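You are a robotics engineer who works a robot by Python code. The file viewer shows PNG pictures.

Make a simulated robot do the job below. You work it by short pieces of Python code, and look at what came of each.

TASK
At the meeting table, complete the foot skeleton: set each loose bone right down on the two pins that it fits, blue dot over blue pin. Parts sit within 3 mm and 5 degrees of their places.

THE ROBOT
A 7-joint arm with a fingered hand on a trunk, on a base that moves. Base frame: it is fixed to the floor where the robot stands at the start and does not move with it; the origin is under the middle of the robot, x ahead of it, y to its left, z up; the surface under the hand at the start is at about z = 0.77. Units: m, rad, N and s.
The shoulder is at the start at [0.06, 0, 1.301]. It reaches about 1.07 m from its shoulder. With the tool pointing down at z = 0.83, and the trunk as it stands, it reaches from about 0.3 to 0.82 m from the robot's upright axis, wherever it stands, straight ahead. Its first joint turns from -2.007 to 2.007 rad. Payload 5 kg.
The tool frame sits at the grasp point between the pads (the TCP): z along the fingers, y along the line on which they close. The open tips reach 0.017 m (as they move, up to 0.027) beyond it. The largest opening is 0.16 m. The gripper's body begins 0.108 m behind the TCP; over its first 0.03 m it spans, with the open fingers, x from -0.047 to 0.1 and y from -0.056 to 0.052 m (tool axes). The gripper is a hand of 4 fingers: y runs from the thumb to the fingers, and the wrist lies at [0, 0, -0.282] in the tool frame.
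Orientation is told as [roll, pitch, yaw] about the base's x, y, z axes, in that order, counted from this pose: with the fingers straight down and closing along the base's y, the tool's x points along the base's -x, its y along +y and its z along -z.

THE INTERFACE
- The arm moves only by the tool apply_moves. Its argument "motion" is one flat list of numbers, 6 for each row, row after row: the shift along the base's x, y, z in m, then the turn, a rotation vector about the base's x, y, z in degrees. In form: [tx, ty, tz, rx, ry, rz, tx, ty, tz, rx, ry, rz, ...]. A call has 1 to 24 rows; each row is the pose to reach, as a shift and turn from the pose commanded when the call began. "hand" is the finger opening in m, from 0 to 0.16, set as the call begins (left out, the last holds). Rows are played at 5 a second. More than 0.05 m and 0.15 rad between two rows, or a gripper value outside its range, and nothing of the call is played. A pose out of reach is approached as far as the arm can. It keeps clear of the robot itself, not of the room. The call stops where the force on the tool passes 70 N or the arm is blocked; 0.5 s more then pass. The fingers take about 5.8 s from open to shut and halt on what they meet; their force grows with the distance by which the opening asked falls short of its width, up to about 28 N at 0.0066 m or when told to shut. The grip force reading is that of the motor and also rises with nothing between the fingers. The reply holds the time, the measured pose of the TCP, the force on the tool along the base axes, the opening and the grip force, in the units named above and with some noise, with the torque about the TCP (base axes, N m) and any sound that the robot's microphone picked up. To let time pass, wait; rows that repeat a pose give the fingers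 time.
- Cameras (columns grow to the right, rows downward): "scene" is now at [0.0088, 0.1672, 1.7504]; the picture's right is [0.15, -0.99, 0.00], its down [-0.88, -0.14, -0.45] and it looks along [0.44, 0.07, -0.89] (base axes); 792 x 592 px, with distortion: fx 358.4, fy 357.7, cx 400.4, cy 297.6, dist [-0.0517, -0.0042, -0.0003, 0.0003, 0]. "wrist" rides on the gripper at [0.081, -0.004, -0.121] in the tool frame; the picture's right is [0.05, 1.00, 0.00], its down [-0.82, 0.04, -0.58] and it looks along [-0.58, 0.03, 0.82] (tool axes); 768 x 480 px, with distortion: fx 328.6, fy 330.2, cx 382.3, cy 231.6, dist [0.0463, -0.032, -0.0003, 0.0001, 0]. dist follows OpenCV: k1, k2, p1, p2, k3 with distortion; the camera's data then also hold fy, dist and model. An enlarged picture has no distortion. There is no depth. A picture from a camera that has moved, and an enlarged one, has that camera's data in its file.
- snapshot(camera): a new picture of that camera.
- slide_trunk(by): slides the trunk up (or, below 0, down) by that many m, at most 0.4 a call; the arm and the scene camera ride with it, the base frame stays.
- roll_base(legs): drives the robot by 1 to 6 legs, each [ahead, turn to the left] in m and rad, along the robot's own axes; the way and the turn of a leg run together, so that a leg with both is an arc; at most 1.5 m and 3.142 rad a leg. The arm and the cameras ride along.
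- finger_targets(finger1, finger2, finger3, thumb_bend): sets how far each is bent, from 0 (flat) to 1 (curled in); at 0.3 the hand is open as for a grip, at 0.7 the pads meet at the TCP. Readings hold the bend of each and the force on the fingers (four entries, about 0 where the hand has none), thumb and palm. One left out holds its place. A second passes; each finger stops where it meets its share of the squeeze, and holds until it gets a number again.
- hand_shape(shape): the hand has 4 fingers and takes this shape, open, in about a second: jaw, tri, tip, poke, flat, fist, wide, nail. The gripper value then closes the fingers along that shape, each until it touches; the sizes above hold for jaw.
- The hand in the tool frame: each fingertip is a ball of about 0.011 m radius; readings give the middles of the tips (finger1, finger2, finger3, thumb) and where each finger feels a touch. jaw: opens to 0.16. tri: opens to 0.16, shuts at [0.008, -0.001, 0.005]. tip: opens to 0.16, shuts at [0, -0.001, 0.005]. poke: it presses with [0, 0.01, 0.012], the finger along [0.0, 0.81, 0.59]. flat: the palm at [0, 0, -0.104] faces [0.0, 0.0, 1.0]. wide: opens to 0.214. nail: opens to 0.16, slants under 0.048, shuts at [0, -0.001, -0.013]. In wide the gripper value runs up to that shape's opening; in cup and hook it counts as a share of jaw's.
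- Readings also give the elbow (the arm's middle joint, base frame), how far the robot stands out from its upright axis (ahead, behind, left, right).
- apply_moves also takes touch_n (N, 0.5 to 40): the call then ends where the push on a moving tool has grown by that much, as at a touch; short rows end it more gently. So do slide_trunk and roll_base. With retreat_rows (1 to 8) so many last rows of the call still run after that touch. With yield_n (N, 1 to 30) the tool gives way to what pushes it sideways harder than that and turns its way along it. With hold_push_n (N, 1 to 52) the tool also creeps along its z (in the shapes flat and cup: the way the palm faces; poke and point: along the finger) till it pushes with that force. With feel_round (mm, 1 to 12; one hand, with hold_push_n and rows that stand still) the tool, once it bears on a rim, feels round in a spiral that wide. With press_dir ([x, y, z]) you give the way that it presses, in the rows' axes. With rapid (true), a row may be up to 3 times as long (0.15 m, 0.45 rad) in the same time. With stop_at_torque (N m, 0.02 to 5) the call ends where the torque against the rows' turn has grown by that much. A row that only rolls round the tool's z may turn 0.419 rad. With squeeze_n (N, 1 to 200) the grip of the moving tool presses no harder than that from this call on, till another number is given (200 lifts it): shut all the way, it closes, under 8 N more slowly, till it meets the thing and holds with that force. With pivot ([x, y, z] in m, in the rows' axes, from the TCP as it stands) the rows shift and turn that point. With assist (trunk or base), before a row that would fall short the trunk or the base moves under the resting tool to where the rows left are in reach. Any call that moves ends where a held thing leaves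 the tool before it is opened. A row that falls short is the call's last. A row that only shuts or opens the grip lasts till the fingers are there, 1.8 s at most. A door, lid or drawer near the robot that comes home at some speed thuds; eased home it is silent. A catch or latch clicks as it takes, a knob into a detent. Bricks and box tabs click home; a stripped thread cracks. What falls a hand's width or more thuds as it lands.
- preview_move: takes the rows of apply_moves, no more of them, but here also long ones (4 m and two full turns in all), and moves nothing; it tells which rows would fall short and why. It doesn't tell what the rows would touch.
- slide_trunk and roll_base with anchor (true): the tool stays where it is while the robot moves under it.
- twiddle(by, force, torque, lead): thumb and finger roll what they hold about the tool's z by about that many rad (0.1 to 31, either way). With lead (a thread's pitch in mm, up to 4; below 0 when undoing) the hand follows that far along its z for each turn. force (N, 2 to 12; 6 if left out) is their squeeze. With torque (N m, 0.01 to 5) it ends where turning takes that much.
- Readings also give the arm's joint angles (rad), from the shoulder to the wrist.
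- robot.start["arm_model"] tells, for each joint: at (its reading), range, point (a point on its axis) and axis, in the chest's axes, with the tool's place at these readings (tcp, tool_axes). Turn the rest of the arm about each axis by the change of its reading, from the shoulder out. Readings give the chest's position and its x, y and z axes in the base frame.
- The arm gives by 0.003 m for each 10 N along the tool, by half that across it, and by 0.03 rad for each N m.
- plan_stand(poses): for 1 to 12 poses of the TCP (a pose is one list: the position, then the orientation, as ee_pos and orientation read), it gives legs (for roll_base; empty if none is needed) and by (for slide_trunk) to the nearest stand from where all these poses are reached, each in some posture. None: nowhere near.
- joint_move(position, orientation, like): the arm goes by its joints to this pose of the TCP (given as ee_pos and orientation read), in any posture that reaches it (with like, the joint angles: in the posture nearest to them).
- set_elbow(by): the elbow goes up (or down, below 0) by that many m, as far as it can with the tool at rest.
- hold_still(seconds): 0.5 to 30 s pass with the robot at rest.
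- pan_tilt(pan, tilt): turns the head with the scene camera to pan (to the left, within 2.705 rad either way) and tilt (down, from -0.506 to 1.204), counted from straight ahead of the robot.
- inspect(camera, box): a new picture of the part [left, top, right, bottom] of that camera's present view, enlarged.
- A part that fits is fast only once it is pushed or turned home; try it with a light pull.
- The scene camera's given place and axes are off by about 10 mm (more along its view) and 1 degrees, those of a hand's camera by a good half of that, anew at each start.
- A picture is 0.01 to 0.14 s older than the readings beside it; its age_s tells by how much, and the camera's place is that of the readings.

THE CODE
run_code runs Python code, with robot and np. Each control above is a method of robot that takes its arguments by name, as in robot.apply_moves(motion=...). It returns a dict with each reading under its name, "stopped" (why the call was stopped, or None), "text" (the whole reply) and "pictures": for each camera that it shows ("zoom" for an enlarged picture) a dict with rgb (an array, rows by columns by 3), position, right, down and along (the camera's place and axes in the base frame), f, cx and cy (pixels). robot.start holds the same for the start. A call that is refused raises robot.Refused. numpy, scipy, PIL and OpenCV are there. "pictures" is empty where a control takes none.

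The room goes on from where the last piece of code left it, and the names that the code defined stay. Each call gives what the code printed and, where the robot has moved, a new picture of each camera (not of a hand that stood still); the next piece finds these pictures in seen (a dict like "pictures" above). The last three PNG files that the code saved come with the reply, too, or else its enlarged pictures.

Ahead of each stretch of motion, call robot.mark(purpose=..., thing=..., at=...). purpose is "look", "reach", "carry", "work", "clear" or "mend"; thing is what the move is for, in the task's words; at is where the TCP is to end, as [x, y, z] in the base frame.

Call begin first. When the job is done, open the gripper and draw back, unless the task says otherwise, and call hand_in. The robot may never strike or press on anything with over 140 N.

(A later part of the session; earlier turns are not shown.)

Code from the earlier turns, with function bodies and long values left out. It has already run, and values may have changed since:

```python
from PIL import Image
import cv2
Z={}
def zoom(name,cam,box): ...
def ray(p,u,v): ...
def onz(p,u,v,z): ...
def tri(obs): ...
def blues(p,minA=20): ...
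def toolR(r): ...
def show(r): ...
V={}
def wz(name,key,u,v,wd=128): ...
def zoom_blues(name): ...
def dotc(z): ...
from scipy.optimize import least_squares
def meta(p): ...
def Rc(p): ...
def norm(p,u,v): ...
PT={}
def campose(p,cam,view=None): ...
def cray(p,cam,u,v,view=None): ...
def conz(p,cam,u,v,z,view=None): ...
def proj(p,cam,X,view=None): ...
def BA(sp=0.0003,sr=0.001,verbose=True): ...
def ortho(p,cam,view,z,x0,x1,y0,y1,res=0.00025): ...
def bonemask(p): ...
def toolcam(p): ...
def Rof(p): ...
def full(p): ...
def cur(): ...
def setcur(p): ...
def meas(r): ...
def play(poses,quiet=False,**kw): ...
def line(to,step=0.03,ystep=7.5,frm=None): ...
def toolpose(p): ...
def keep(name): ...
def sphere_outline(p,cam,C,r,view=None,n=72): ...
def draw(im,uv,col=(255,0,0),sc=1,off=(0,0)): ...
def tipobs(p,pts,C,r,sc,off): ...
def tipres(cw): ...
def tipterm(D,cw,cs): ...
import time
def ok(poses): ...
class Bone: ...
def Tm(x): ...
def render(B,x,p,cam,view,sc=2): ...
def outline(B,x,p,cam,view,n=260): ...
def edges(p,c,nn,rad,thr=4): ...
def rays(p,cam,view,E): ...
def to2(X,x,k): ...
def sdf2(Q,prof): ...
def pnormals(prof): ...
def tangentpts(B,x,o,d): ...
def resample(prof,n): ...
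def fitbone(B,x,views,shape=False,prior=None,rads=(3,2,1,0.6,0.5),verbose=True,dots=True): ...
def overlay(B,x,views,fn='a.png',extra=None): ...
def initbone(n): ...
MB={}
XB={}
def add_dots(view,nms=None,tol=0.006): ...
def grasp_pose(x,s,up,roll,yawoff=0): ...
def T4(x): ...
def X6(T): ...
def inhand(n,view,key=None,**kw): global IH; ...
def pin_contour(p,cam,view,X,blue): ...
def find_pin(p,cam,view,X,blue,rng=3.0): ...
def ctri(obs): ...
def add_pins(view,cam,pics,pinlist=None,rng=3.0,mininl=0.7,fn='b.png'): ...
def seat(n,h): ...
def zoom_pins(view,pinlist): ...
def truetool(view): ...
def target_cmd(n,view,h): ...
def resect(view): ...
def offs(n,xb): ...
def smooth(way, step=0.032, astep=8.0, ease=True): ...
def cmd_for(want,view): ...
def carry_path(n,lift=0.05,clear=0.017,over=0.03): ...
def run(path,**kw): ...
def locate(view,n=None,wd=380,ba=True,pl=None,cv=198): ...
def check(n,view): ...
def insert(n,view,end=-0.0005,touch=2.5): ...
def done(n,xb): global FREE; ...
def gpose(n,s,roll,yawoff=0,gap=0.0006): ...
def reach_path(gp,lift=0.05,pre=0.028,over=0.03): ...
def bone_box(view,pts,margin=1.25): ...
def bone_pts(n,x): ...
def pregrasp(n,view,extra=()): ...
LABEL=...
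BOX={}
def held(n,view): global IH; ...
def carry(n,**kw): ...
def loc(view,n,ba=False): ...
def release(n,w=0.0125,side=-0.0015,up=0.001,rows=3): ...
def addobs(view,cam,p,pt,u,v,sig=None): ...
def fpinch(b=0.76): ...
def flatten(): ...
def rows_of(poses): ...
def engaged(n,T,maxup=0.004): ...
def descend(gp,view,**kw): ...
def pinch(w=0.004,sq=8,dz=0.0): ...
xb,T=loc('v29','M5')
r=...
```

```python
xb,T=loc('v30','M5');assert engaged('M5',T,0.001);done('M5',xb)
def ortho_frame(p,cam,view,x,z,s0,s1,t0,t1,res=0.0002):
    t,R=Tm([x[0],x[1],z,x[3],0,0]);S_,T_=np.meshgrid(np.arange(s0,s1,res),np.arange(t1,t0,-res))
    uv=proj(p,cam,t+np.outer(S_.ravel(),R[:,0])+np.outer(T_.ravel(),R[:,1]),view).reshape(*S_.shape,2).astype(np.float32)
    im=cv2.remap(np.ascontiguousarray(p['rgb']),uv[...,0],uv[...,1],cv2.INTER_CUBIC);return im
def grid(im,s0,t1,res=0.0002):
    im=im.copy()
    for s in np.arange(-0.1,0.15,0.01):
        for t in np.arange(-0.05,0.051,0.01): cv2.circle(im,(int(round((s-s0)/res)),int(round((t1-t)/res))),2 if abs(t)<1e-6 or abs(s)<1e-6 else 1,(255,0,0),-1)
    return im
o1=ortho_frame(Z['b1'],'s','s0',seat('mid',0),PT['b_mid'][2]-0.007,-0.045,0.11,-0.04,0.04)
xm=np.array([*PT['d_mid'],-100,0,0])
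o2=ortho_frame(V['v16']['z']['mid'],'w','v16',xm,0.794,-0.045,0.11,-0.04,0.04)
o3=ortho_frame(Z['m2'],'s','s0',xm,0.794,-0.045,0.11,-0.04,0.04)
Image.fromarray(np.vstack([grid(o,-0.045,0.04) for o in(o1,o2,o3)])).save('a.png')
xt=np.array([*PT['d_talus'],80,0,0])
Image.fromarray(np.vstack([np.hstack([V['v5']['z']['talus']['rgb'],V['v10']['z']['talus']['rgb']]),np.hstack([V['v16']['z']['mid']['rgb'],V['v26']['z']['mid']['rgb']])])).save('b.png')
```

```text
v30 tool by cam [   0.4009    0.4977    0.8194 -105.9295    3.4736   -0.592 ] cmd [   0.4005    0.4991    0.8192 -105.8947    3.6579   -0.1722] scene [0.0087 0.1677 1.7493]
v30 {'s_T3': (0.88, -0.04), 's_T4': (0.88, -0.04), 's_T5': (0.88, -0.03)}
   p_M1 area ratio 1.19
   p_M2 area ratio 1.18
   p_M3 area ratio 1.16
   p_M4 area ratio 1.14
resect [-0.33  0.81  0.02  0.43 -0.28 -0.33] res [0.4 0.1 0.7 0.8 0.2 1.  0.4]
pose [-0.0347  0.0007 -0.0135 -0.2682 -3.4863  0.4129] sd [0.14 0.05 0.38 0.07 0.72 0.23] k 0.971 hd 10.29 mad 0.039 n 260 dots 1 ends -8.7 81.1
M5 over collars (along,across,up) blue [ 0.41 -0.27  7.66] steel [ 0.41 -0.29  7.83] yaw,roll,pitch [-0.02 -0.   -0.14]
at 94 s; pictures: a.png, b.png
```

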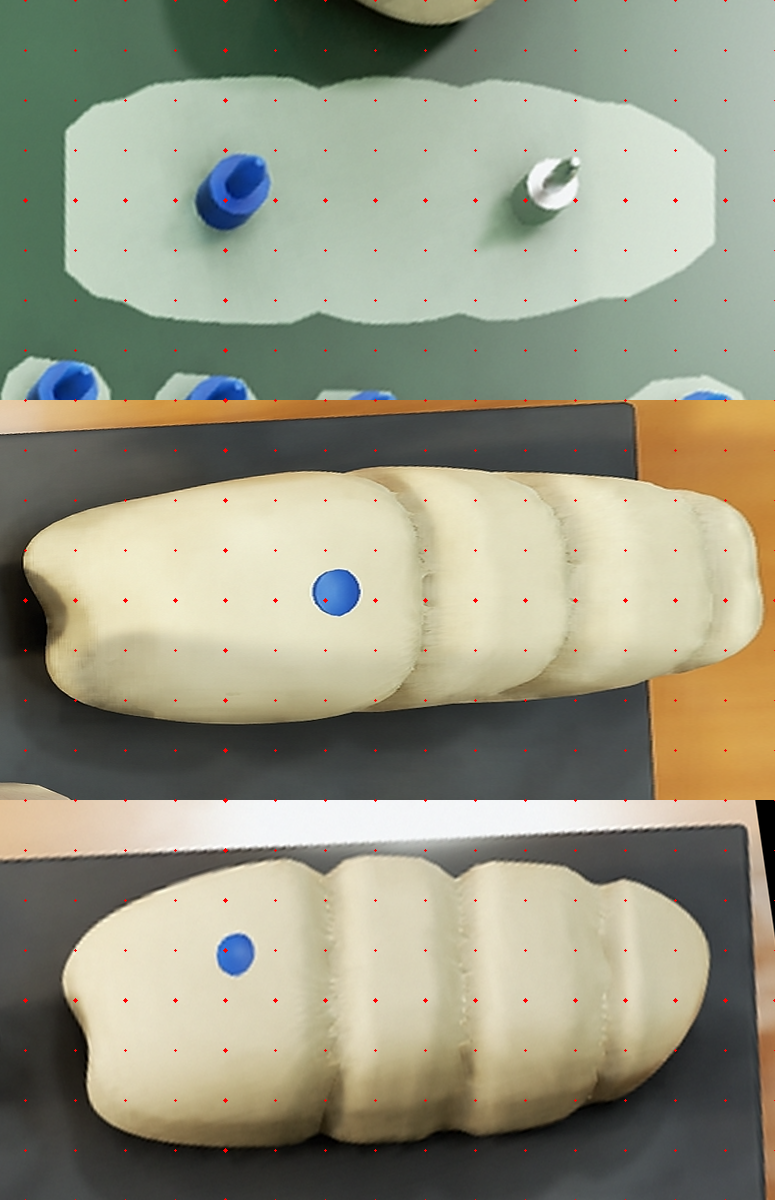

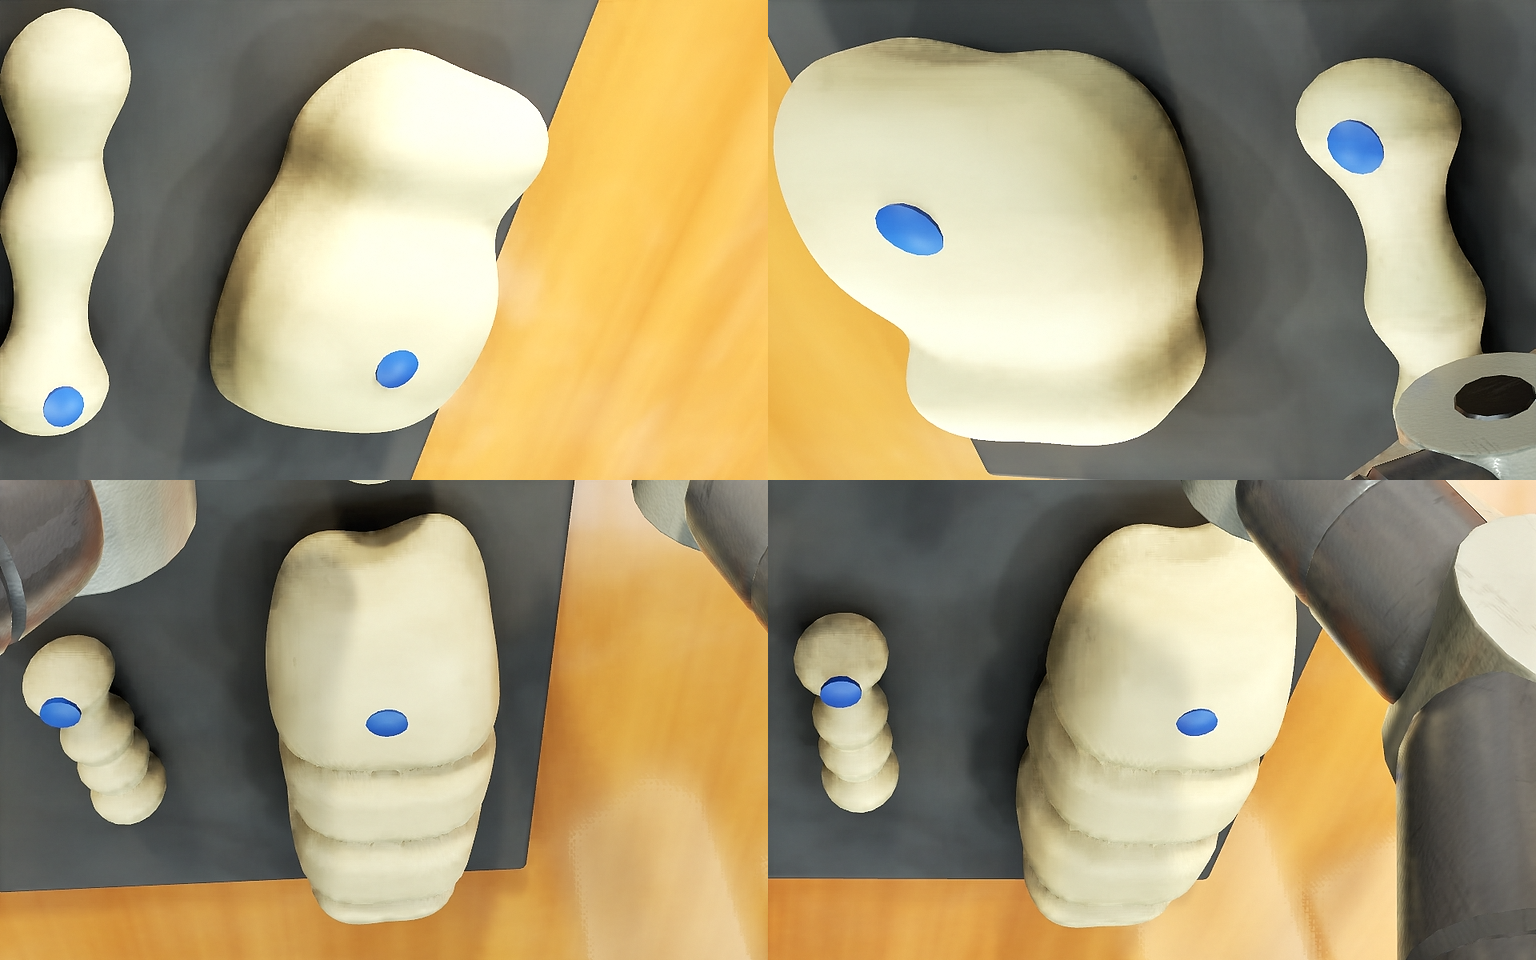

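```python
class Loft:
    # profile (s, half width); superellipse sections with height ratio k(s), centre height zc(s); dot at (0,0,hd)
    def __init__(s,prof,k,hd,nk=6):
        s.prof=prof;s.hd=hd;s.kn=np.linspace(prof[0,0],prof[-1,0],nk);s.e=np.r_[np.full(nk,k),np.zeros(nk),2.8];s.g=None
    def parts(s,S_,e):
        from scipy.interpolate import CubicSpline as CS
        n=len(s.kn);S_=np.clip(S_,s.kn[0],s.kn[-1]);return CS(s.kn,e[:n],bc_type='natural')(S_),CS(s.kn,e[n:2*n],bc_type='natural')(S_)*1e-3,e[-1]
    def sdf(s,X,x,pr=None,e=None):
        t,R=Tm(x);Y=(X-t)@R;k,zc,p=s.parts(Y[:,0],s.e if e is None else e)
        d=sdf2(np.c_[Y[:,0],(abs(Y[:,1])**p+abs((Y[:,2]-zc)/k)**p)**(1/p)],s.prof if pr is None else pr)
        return d-s.bump(Y)
    def bump(s,Y):
        if s.g is None: return 0*Y[:,0]
        C,w=s.g;D2=(Y*Y).sum(1)[:,None]+(C*C).sum(1)[None]-2*Y@C.T;return np.exp(-D2/(2*0.006**2))@w
    def rings(s,n=48):
        a=np.linspace(0,2*np.pi,n,endpoint=False);k,zc,p=s.parts(s.prof[:,0],s.e);q=(abs(np.cos(a))**p+abs(np.sin(a))**p)**(-1/p)
        P=np.stack([np.repeat(s.prof[:,:1],n,1),np.outer(s.prof[:,1],q*np.cos(a)),zc[:,None]+np.outer(k*s.prof[:,1],q*np.sin(a))],-1)
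        if s.g is not None:
            Y=P.reshape(-1,3);z6=np.zeros(6)
            for _ in range(2):
                f=s.sdf(Y,z6);gr=np.stack([(s.sdf(Y+d*3e-4,z6)-s.sdf(Y-d*3e-4,z6))/6e-4 for d in np.eye(3)],1);Y=Y-gr*(f/np.maximum((gr*gr).sum(1),0.4))[:,None]
            P=Y.reshape(P.shape)
        return P
_render=render
def render(B,x,p,cam,view,sc=2):
    if isinstance(B,Bone): return _render(B,x,p,cam,view,sc)
    t,R=Tm(x);H,W=p['rgb'].shape[:2];m=np.zeros((H*sc,W*sc),np.uint8);P=B.rings();n=P.shape[1]
    uv=(((proj(p,cam,P.reshape(-1,3)@R.T+t,view)+0.5)*sc-0.5).reshape(-1,n,2)*16).round().astype(np.int32);u2=np.roll(uv,-1,1)
    for q in np.stack([uv[:-1],uv[1:],u2[1:],u2[:-1]],2).reshape(-1,4,2): cv2.fillConvexPoly(m,q,1,shift=4)
    return m
def ltangent(B,x,o,d):
    t,R=Tm(x);c=t+R[:,0]*(B.prof[0,0]+B.prof[-1,0])/2;t0=d@(c-o)
    for span,n in ((0.07,47),(0.003,9),(0.0008,5)):
        T=t0[:,None]+np.linspace(-span,span,n);s=B.sdf((o+T[...,None]*d[:,None]).reshape(-1,3),x).reshape(T.shape);t0=T[np.arange(len(T)),s.argmin(1)]
    return o+t0[:,None]*d
def lgather(B,x,views,rad):
    XX=[];DD=[]
    for p,cam,view in views:
        o,_=campose(p,cam,view);t,R=Tm(x);pxmm=p['f']/np.linalg.norm(t-o)/1000
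        c,nn=outline(B,x,p,cam,view,200);E=edges(p,c,nn,max(2.5,rad*pxmm))
        if 'mask' in p: E=E[~p['mask'][E[:,1].astype(int),E[:,0].astype(int)]]
        o,d=rays(p,cam,view,E);XX.append(ltangent(B,x,o,d))
        uv=proj(p,cam,t+R[:,2]*B.hd,view);ds=[q for q in dotc(p) if np.hypot(q[0]-uv[0],q[1]-uv[1])<6*pxmm]
        if ds: q=max(ds,key=lambda q:q[2]);DD.append(rays(p,cam,view,np.array([q[:2]])))
    return np.vstack(XX),DD
def fitloft(B,x,views,shape=False,prior=None,rads=(3,2,1,0.6),sg=0.0003):
    x=np.array(x,float);xp=x.copy();prior=np.array(prior if prior is not None else [0.01,0.01,0.01,10,10,10]);ne=len(B.e);nk=len(B.kn)
    for rad in rads:
        X,DD=lgather(B,x,views,rad);p0=B.prof.copy();nv=pnormals(p0)
        def f(y):
            xx=y[:6]*[1e-3,1e-3,1e-3,1,1,1];e_,pr=(y[6:6+ne],p0+nv*y[6+ne:,None]*1e-3) if shape else (B.e,p0)
            e=B.sdf(X,xx,pr,e_)/max(sg,rad*0.00025);e=np.sign(e)*np.sqrt(np.log1p(e*e))*0.5
            t,R=Tm(xx);out=[e,(xx-xp)/prior]+[np.cross(t+R[:,2]*B.hd-o,d[0])/0.00012 for o,d in DD]
            if shape: out+=[(np.diff(pr,2,axis=0)*nv[1:-1]).sum(1)/0.0012,np.diff(e_[:nk])/0.08,e_[nk:2*nk]/4,np.diff(e_[nk:2*nk])/2,[(e_[-1]-2.8)/0.5]]
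            return np.concatenate(out)
        y0=x*[1e3,1e3,1e3,1,1,1]
        if shape: y0=np.r_[y0,B.e,np.zeros(len(p0))]
        s=least_squares(f,y0,max_nfev=10);y=s.x;x=y[:6]*[1e-3,1e-3,1e-3,1,1,1]
        if shape: B.e=y[6:6+ne];B.prof=resample(p0+nv*y[6+ne:,None]*1e-3,len(p0))
    e=B.sdf(X,x);sd=np.sqrt(np.diag(np.linalg.pinv(s.jac.T@s.jac)))[:6]
    print('pose',x,'sd',sd.round(2),'mad %.3f'%(np.median(abs(e))*1e3),'n',len(e),'dots',len(DD),'ends %.1f %.1f'%(B.prof[0,0]*1e3,B.prof[-1,0]*1e3))
    return x
def fitbumps(B,x,views,rads=(3,1.5)):
    for rad in rads:
        X,_=lgather(B,x,views,rad);g=B.g;B.g=None;e=B.sdf(X,x);t,R=Tm(x);Y=(X-t)@R
        C=[Y[0]];dm=np.linalg.norm(Y-Y[0],axis=1)
        while dm.max()>0.004: C.append(Y[dm.argmax()]);dm=np.minimum(dm,np.linalg.norm(Y-C[-1],axis=1))
        C=np.array(C);K=np.exp(-((Y[:,None]-C)**2).sum(2)/(2*0.006**2));wt=np.ones(len(e))
        for _ in range(4): w=np.linalg.solve(K.T@(K*wt[:,None])+0.3*np.eye(len(C)),K.T@(e*wt));wt=1/(1+((e-K@w)/0.0004)**2)
        B.g=(C,w)
    print('bumps',len(C),'mad',np.median(abs(e-K@w))*1e3)
pr=np.array([[-32,0],[-32,12],[-27,19],[-10,23.5],[10,24.5],[18.5,22.3],[25,24.3],[40,24.3],[48,22.3],[55,23.3],[75,19.5],[80,19],[92,12],[97.5,5],[98,0]])*1e-3
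MB['mid']=Loft(resample(pr,60),0.68,0.017);D=PT['d_mid']
MV={'mid':[(Z['m2'],'s','s0'),(Z['w2'],'w','v0'),(V['v16']['z']['mid'],'w','v16'),(V['v26']['z']['mid'],'w','v26'),(V['v1']['z']['blue4'],'w','v1'),(V['v2']['z']['blue3'],'w','v2')]}
t0=time.time();XB['mid']=fitloft(MB['mid'],[D[0],D[1],D[2]-0.017,-98.3,0,0],MV['mid'],True,[0.01,0.01,0.01,10,0.05,0.05],rads=(4,3,2));print(time.time()-t0,MB['mid'].e)
overlay(MB['mid'],XB['mid'],MV['mid'][:4])
```

```text
pose [  0.5193  -0.0199   0.7935 -97.438   -0.0205   0.0007] sd [0.06 0.06 0.08 0.14 0.05 0.05] mad 0.291 n 958 dots 6 ends -33.6 100.8
16.43648886680603 [ 0.5303  0.6266  0.7537  0.7908  0.8173  0.8015 -2.7427 -2.7662 -0.4815 -3.0001 -2.0832  0.2011  3.0415]
at 94 s; pictures: a.png
```

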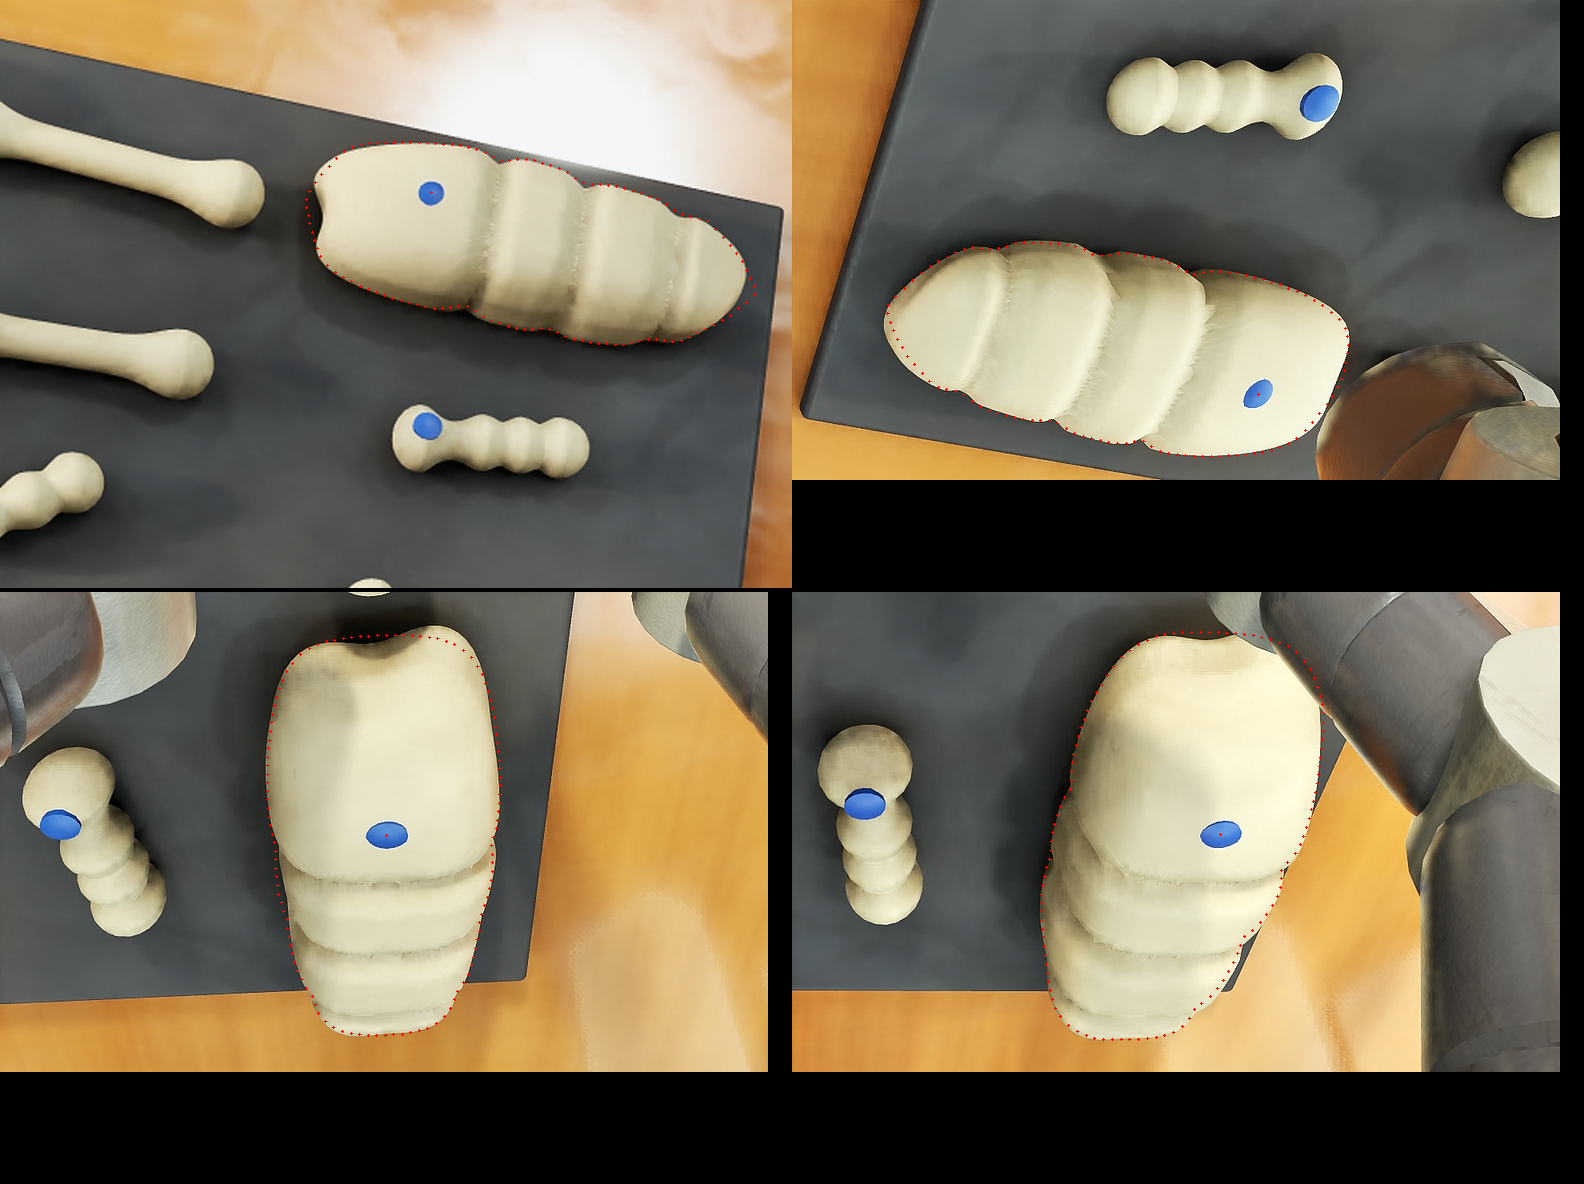

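```python
pr=np.array([[-21,0],[-21,12],[-17,20],[-8,24],[5,25],[20,22],[28,20],[38,21],[46,16],[50,8],[51,0]])*1e-3
MB['talus']=Loft(resample(pr,40),0.75,0.019,5);D=PT['d_talus']
MV['talus']=[(Z['m1'],'s','s0'),(V['v5']['z']['talus'],'w','v5'),(V['v10']['z']['talus'],'w','v10'),(V['v11']['z']['talus'],'w','v11'),(Z['w1'],'w','v0'),(V['v6']['z']['far2'],'w','v6')]
t0=time.time();XB['talus']=fitloft(MB['talus'],[D[0],D[1],D[2]-0.019,84,0,0],MV['talus'],True,[0.01,0.01,0.01,20,0.05,0.05],rads=(5,4,3,2));print(time.time()-t0,MB['talus'].e)
overlay(MB['talus'],XB['talus'],MV['talus']);print((MB['talus'].prof*1e3).round(1).T)
```

```text
pose [ 0.5441  0.1885  0.796  78.0577  0.0008 -0.0004] sd [0.07 0.07 0.08 0.3  0.05 0.05] mad 0.295 n 1020 dots 5 ends -19.3 50.7
11.06673550605774 [ 0.7555  0.7809  0.8621  0.9609  0.9416 -4.8921 -1.2325 -3.3066 -3.9858 -3.5971  2.6712]
[[-19.3 -19.3 -19.2 -19.1 -19.  -18.6 -17.9 -17.2 -15.1 -13.1 -10.9  -8.4  -5.8  -3.1  -0.5   2.2   4.9   7.6  10.2  12.8  15.4  17.9  20.4  23.   25.6  28.3
   30.9  33.6  36.2  38.9  41.5  43.6  45.7  47.3  48.5  50.1  51.2  51.5  51.2  50.7]
 [  0.    2.7   5.3   8.   10.7  13.3  15.9  18.5  20.2  22.   23.5  24.2  24.9  25.3  25.4  25.5  25.6  25.5  25.   24.6  23.9  23.1  22.1  21.3  20.8  20.5
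   20.2  20.6  21.   20.9  20.3  18.7  17.   14.8  12.5  10.4   7.9   5.3   2.6   0. ]]
at 94 s; pictures: a.png
```

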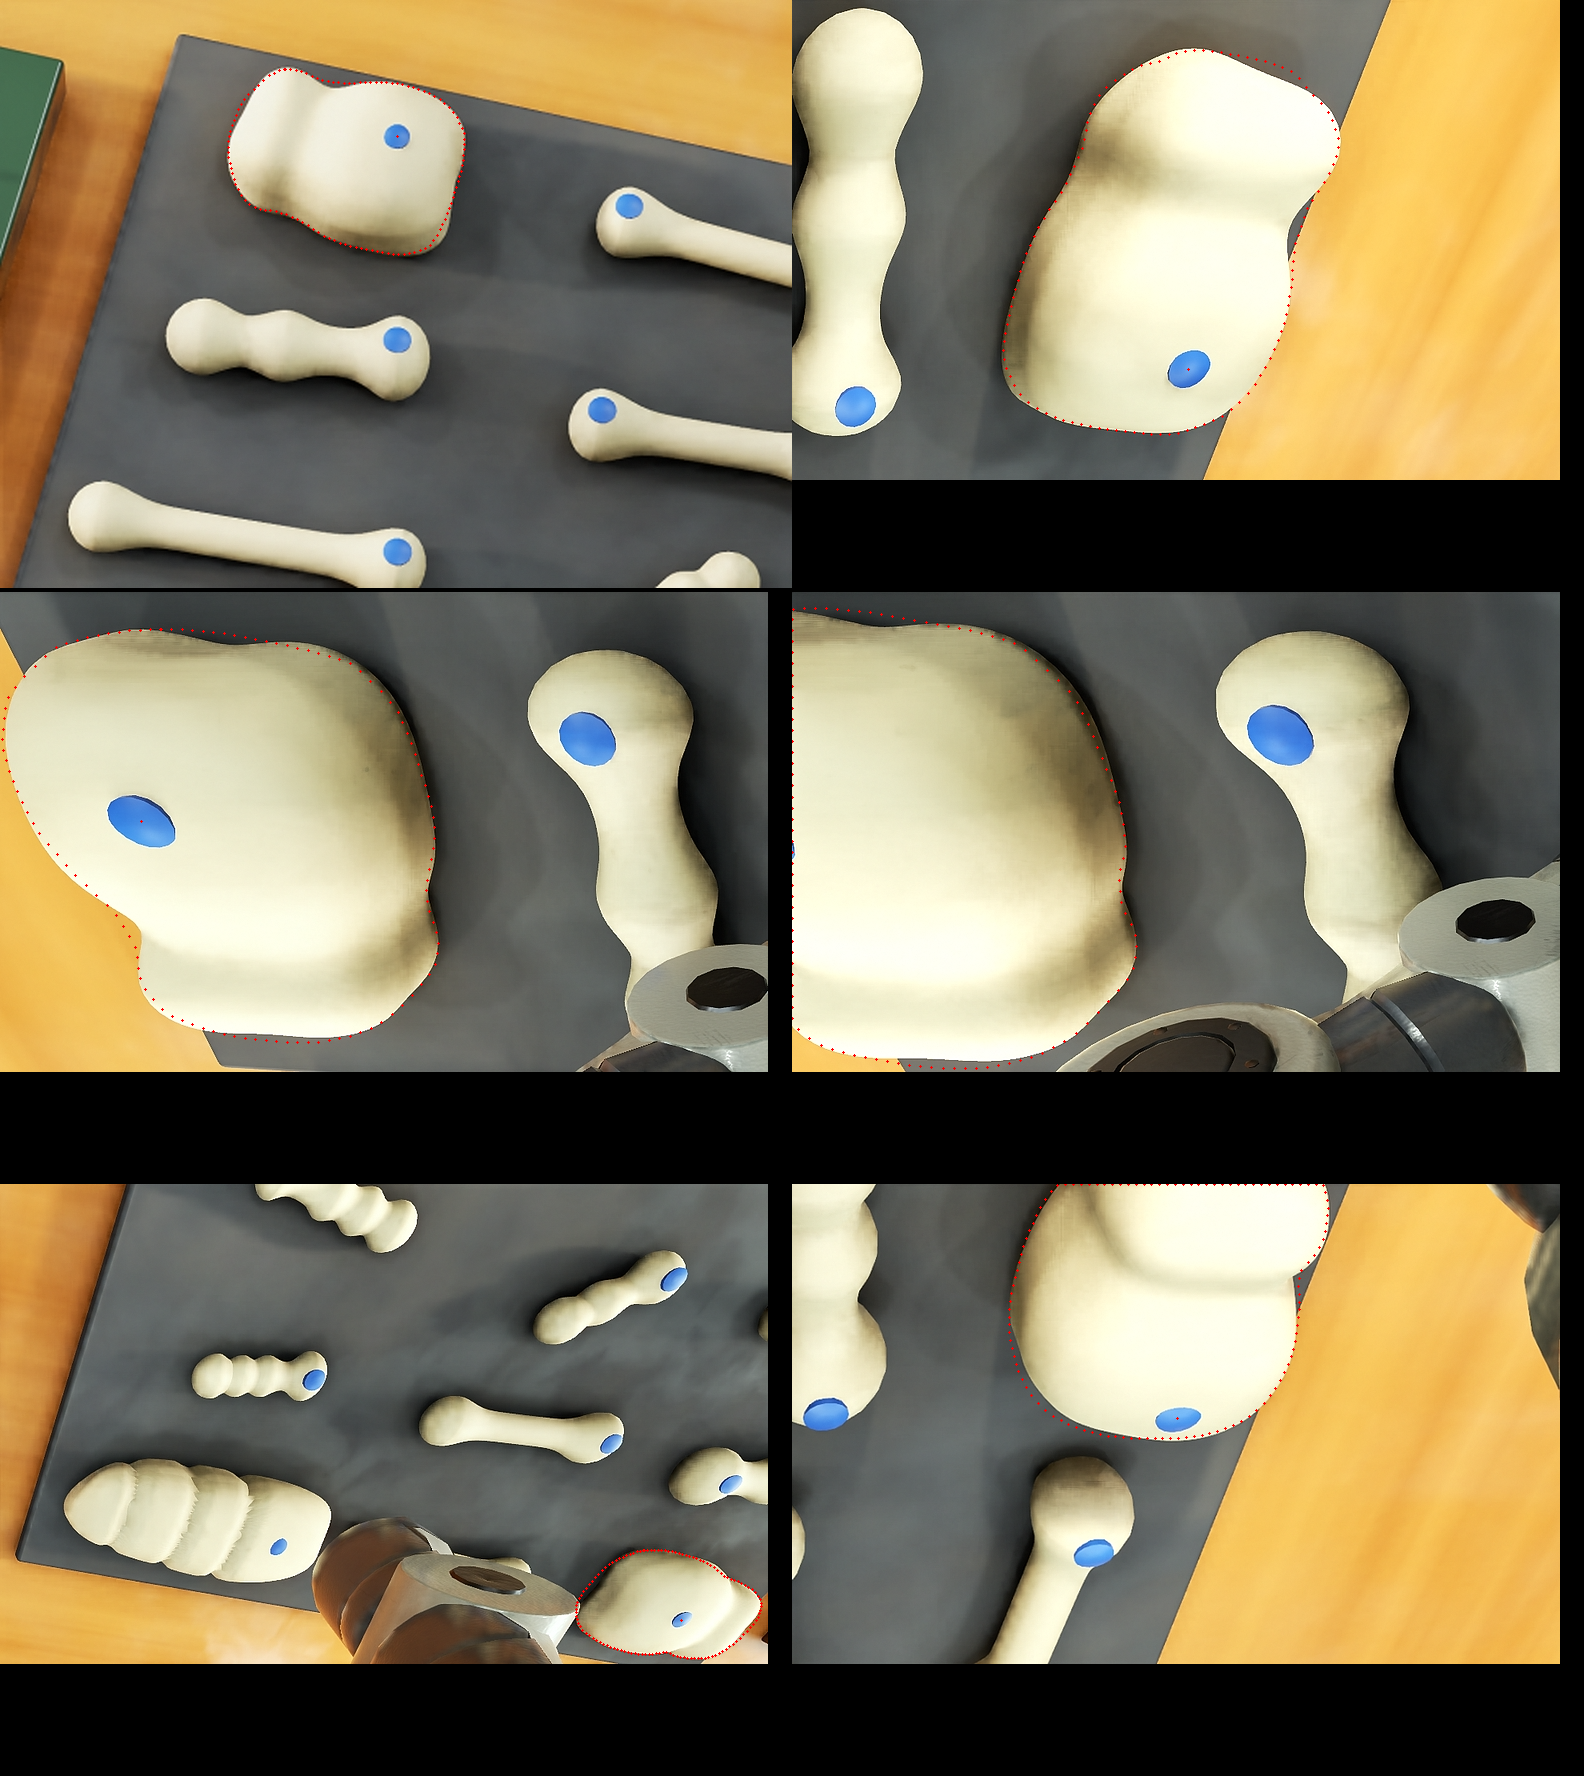

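```python
def lpose(n,s,z,yawoff,roll=0,ymid=-0.001):
    x=XB[n];t,R=Tm([*x[:4],0,0]);c=t+R[:,0]*s;p=np.array([c[0],c[1],z,x[3]+yawoff,roll,0.]);p[:2]-=Rof(p).as_matrix()[:2,1]*ymid;return p
gp=lpose('mid',0.033,0.799,-90);path=reach_path(gp,lift=0.06,over=0.03,pre=0.04)
robot.mark(purpose='reach',thing=LABEL['mid'],at=gp[:3].tolist())
r=run(path,hand=0.148);print(r['elbow'])
```

```text
22 rows to [   0.5149   -0.0536    0.839  -187.438     0.        0.    ]
t 98.8 stop None | pos [ 0.5158 -0.0542  0.84  ] rpy [  0.    -0.34 172.52] F [0.2, 0.0, 0.1] T [-0.02, 0.01, 0.02] w 0.1473 g 0.2
   ff [0.0, 0.1, 0.1, 0.1, 0.0, 0.0] tips [[0.0302, 0.1254, -0.015], [0.0, 0.0851, 0.0053], [-0.0302, 0.1247, -0.0147], [0.0001, -0.087, 0.0043]] q [0.67, 1.094, 0.621, 1.981, 2.002, -0.658, -0.358] chest [-0.0003, 0.0012, 1.3004]
[0.354, -0.2067, 1.4486]
at 99 s; pictures: scene, wrist
```

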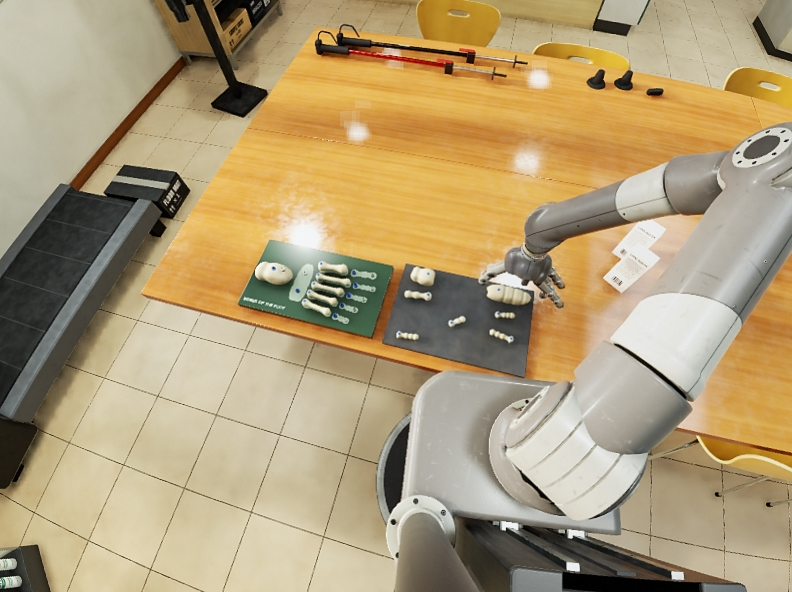

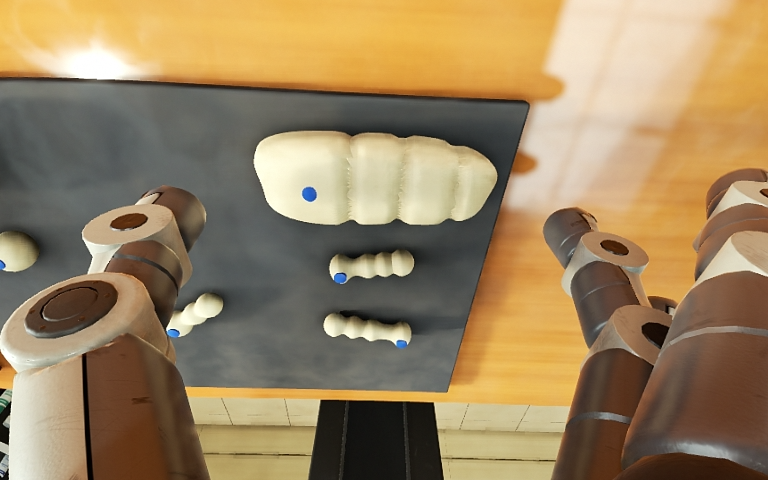

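```python
pregrasp('mid','v31');zb=wz('v31','mid',376,180,290);wz('v31','T4',372,266,130);wz('v31','T2',368,329,130)
MV['mid'].append((zb,'w','v31'))
XB['mid']=fitloft(MB['mid'],XB['mid'],MV['mid'],True,[0.01,0.01,0.01,10,0.05,0.05],rads=(4,3))
ims=[grid(ortho_frame(zb,'w','v31',XB['mid'],z,-0.045,0.11,-0.04,0.04),-0.045,0.04) for z in (0.792,0.808)]+[grid(ortho_frame(Z['m2'],'s','s0',XB['mid'],z,-0.045,0.11,-0.04,0.04),-0.045,0.04) for z in (0.792,0.808)]
Image.fromarray(np.vstack([np.hstack(ims[:2]),np.hstack(ims[2:])])).save('b.png');overlay(MB['mid'],XB['mid'],MV['mid'][-1:])
```

```text
v31 tool by cam [  0.5145  -0.054    0.8411 172.4582   0.0434  -0.4033] cmd [   0.5149   -0.0536    0.839  -187.438     0.        0.    ] scene [0.0087 0.1676 1.7498]
[('mid', np.float64(0.96)), ('T4', np.float64(1.26)), ('T5', np.float64(1.41)), ('T2', np.float64(1.39))]
chi2 209.5 dof 384
w [ 2.1378 -0.8901  5.752  14.2217  0.4908  0.8435] +- [0.2069 0.3585 0.5185 0.7639 0.738  0.6457]
s [-13.2866   0.6709  14.7204 -11.128   -8.7215  28.1567] +- [1.982  2.4609 0.9329 2.6735 2.2515 1.514 ]
pose [  0.5191  -0.0199   0.7936 -97.2155  -0.0402   0.0014] sd [0.05 0.05 0.07 0.13 0.05 0.05] mad 0.362 n 1217 dots 7 ends -29.0 100.0
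at 99 s; pictures: b.png, a.png
```

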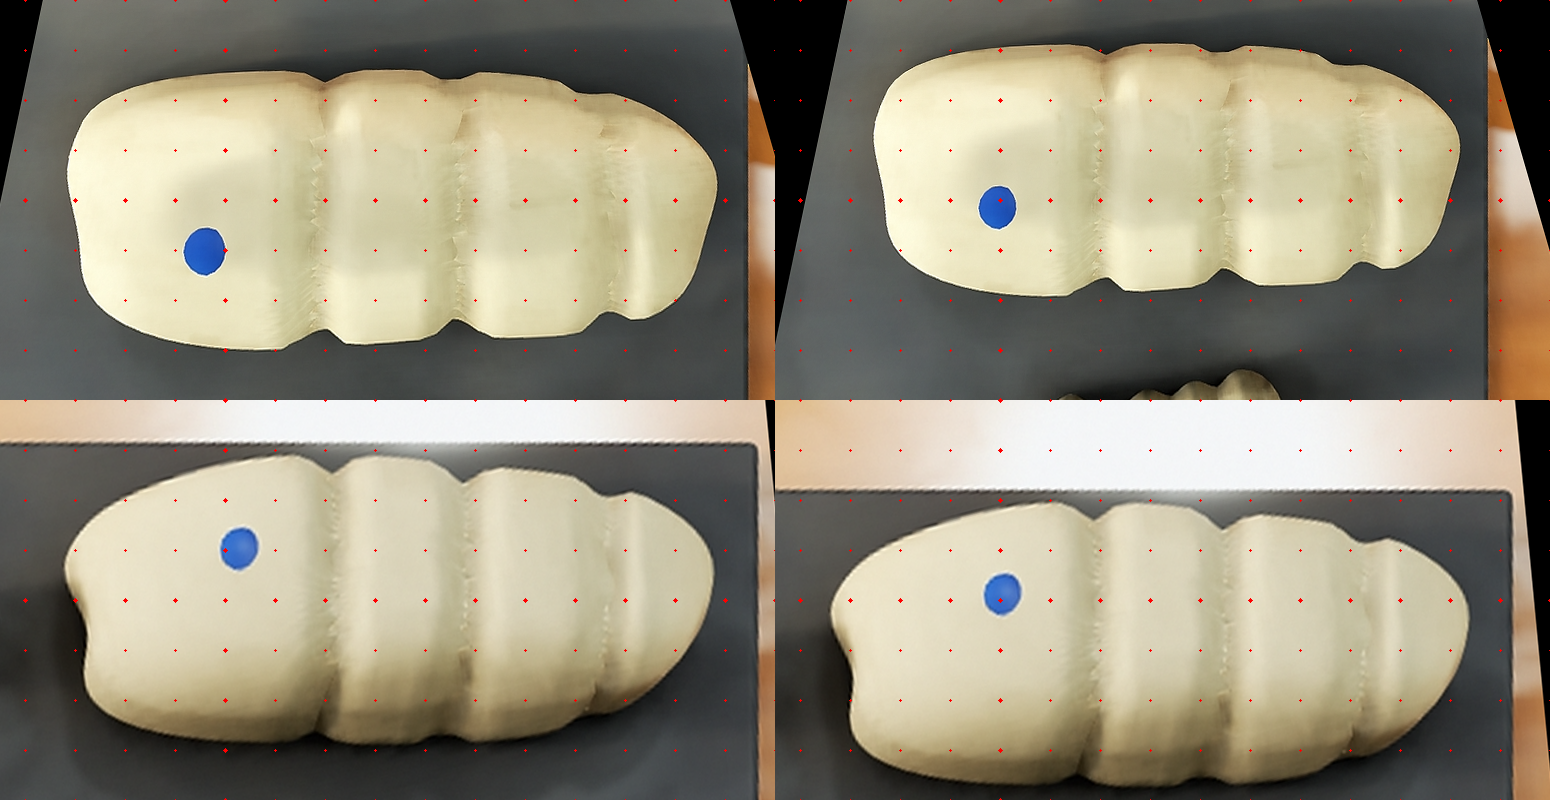

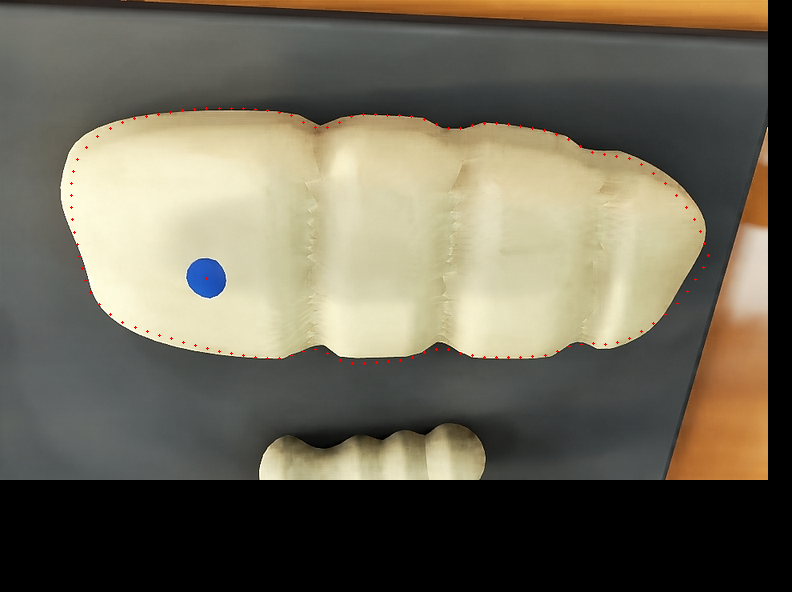

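```python
fitbumps(MB['mid'],XB['mid'],MV['mid'],rads=(4,2))
gp=lpose('mid',0.0335,0.799,-90);r=descend(gp,'v31')
```

```text
bumps 185 mad 0.10203932963059731
t 101.3 stop None | pos [ 0.5156 -0.0531  0.7981] rpy [ -0.11   0.   173.09] F [-0.5, -0.5, 0.0] T [0.01, 0.0, 0.0] w 0.1473 g 0.1
   ff [0.1, 0.0, 0.0, 0.0, 0.0, 0.0] tips [[0.0302, 0.1254, -0.015], [0.0, 0.0851, 0.0053], [-0.0302, 0.1247, -0.0147], [0.0001, -0.087, 0.0043]] q [0.625, 1.176, 0.557, 1.932, 1.892, -0.597, -0.309] chest [-0.0002, 0.0008, 1.3003]
at 101 s; pictures: scene, wrist
```

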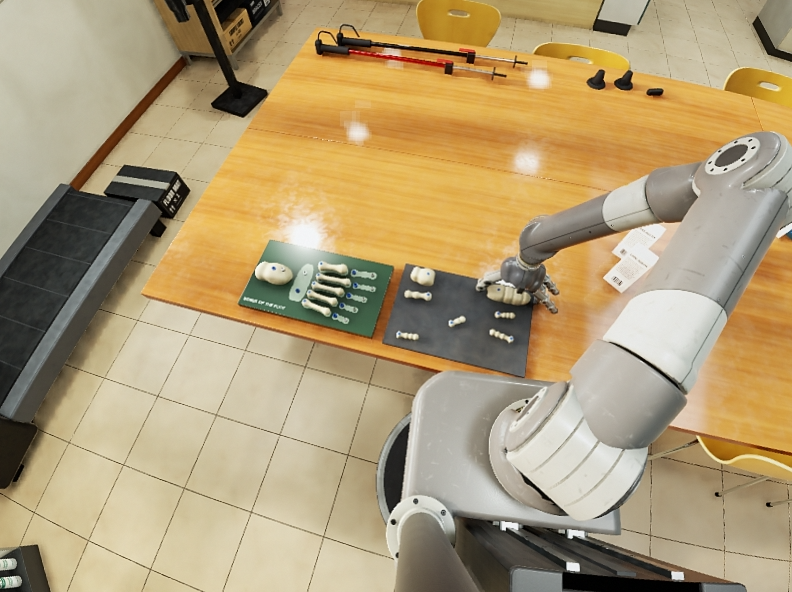

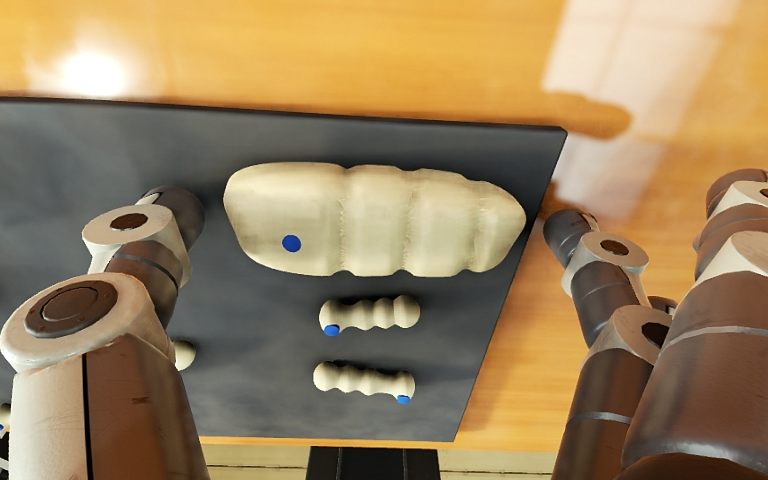

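```python
assert r['ee_pos'][2]<0.802
pregrasp('mid','v32');BOX['mid']=(376,205,400);zb=wz('v32','mid',*BOX['mid']);MV['mid'].append((zb,'w','v32'));fitbumps(MB['mid'],XB['mid'],MV['mid']+MV['mid'][-1:],rads=(2,1))
overlay(MB['mid'],XB['mid'],MV['mid'][-1:])
r=pinch(w=0.11,sq=12)
```

```text
v32 tool by cam [  0.5153  -0.054    0.7984 173.0727   0.0174  -0.0293] cmd [   0.5144   -0.0537    0.7976 -187.1633   -0.0255    0.315 ] scene [0.0089 0.1672 1.7498]
[('T4', np.float64(1.34))]
chi2 210.9 dof 386
w [ 2.092  -0.9077  5.7934 14.209   0.524   0.825 ] +- [0.2028 0.3582 0.5177 0.7634 0.7366 0.6418]
s [-13.3444   0.7341  14.6656 -11.1138  -8.6466  28.1153] +- [1.9814 2.4587 0.9292 2.6712 2.2504 1.5129]
Traceback (most recent call last):
  File "code74", line 2, in <module>
    pregrasp('mid','v32');BOX['mid']=(376,205,400);zb=wz('v32','mid',*BOX['mid']);MV['mid'].append((zb,'w','v32'));fitbumps(MB['mid'],XB['mid'],MV['mid']+MV['mid'][-1:],rads=(2,1))
    ~~~~~~~~^^^^^^^^^^^^^
  File "code45", line 14, in pregrasp
    if n not in [f[0] for f in found]: raise RuntimeError('dot not where expected')
                                       ^^^^^^^^^^^^^^^^^^^^^^^^^^^^^^^^^^^^^^^^^^^^
RuntimeError: dot not where expected
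at 101 s; pictures: 584_zoom.png, 585_zoom.png, 586_zoom.png
```

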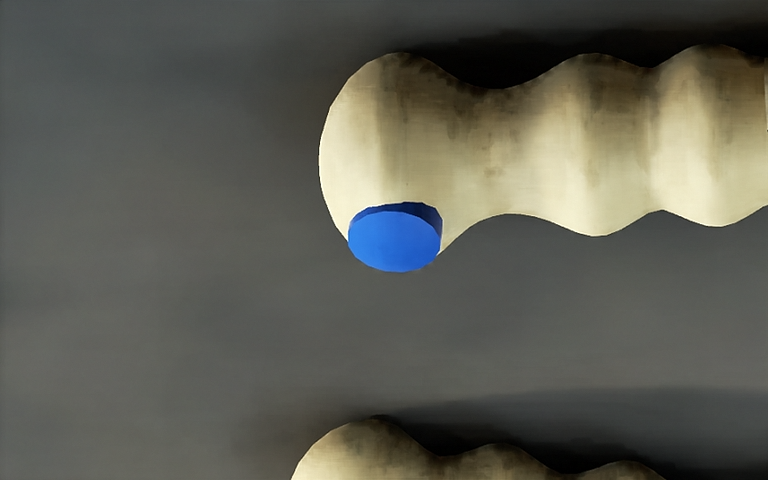

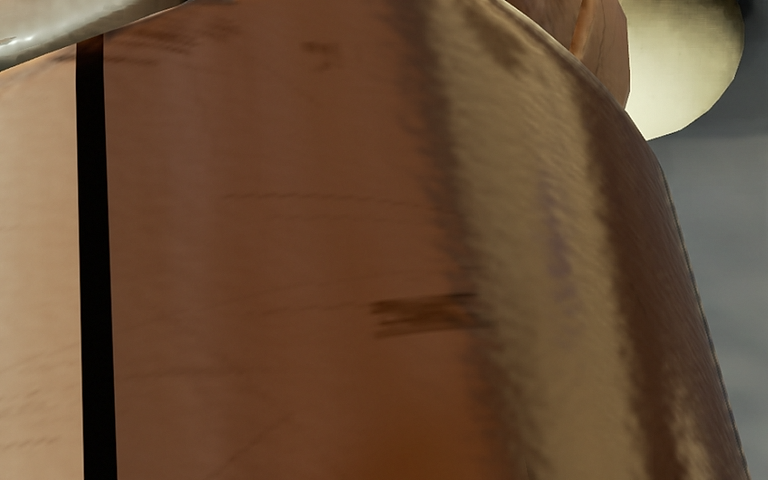

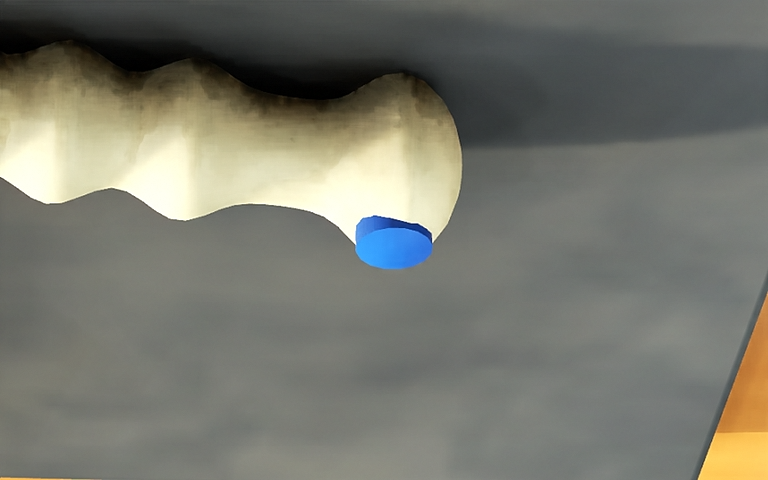

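```python
z=V['v32']['z']['d_mid'];print(dotc(z),proj(z,'w',PT['d_mid'],'v32'));Image.fromarray(z['rgb']).save('b.png')
BOX['mid']=(376,205,400);zb=wz('v32','mid',*BOX['mid']);overlay(MB['mid'],XB['mid'],[(zb,'w','v32')])
```

```text
[(np.float64(397.2594768344048), np.float64(236.96918643316337), np.int32(9022))] [395.8178 240.5117]
at 101 s; pictures: b.png, a.png
```

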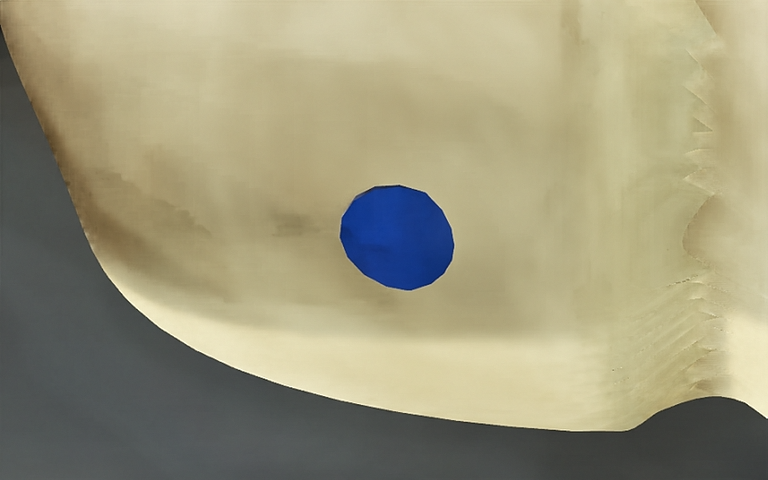

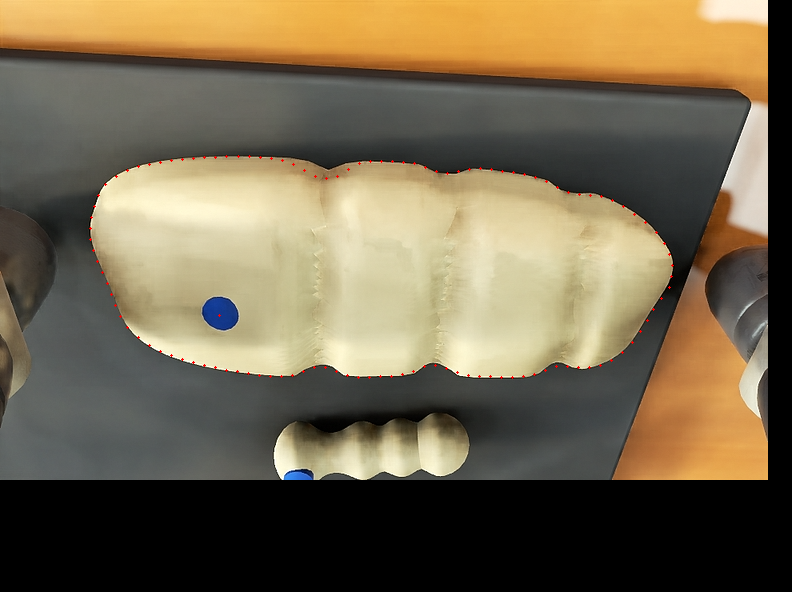

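```python
addobs('v32','w',z,'d_mid',*dotc(z)[0][:2],0.0008);resect('v32')
MV['mid'].append((zb,'w','v32'));fitbumps(MB['mid'],XB['mid'],MV['mid']+MV['mid'][-1:]*2,rads=(3,1))
fitloft(MB['mid'],XB['mid'],MV['mid'][-1:],rads=(1,0.6))
r=pinch(w=0.11,sq=12)
```

```text
resect [-0.32  0.53  0.22  0.49  0.05 -0.07] res [0.6 0.8]
bumps 182 mad 0.0967075343062695
pose [  0.5191  -0.02     0.7935 -97.2933  -0.8678   0.0905] sd [0.15 0.11 0.21 0.18 0.41 0.22] mad 0.056 n 185 dots 1 ends -29.0 100.0
t 102.6 stop None | pos [ 0.5154 -0.053   0.7982] rpy [ -0.11   0.   173.09] F [0.3, 0.0, -1.4] T [0.0, -0.04, -0.01] w 0.1218 g 12.2
   ff [0.0, 10.5, 0.0, 0.0, 10.6, 0.0] tips [[0.0299, 0.1135, -0.006], [0.0, 0.0682, 0.0075], [-0.0298, 0.1155, -0.0073], [-0.0002, -0.0757, 0.0059]] q [0.625, 1.175, 0.557, 1.934, 1.892, -0.597, -0.309] chest [-0.0002, 0.0009, 1.3003]
[None, [0.0018, 0.0598, 0.0084], None, [0.0015, -0.0666, 0.0059]]
at 103 s; pictures: scene, wrist
```

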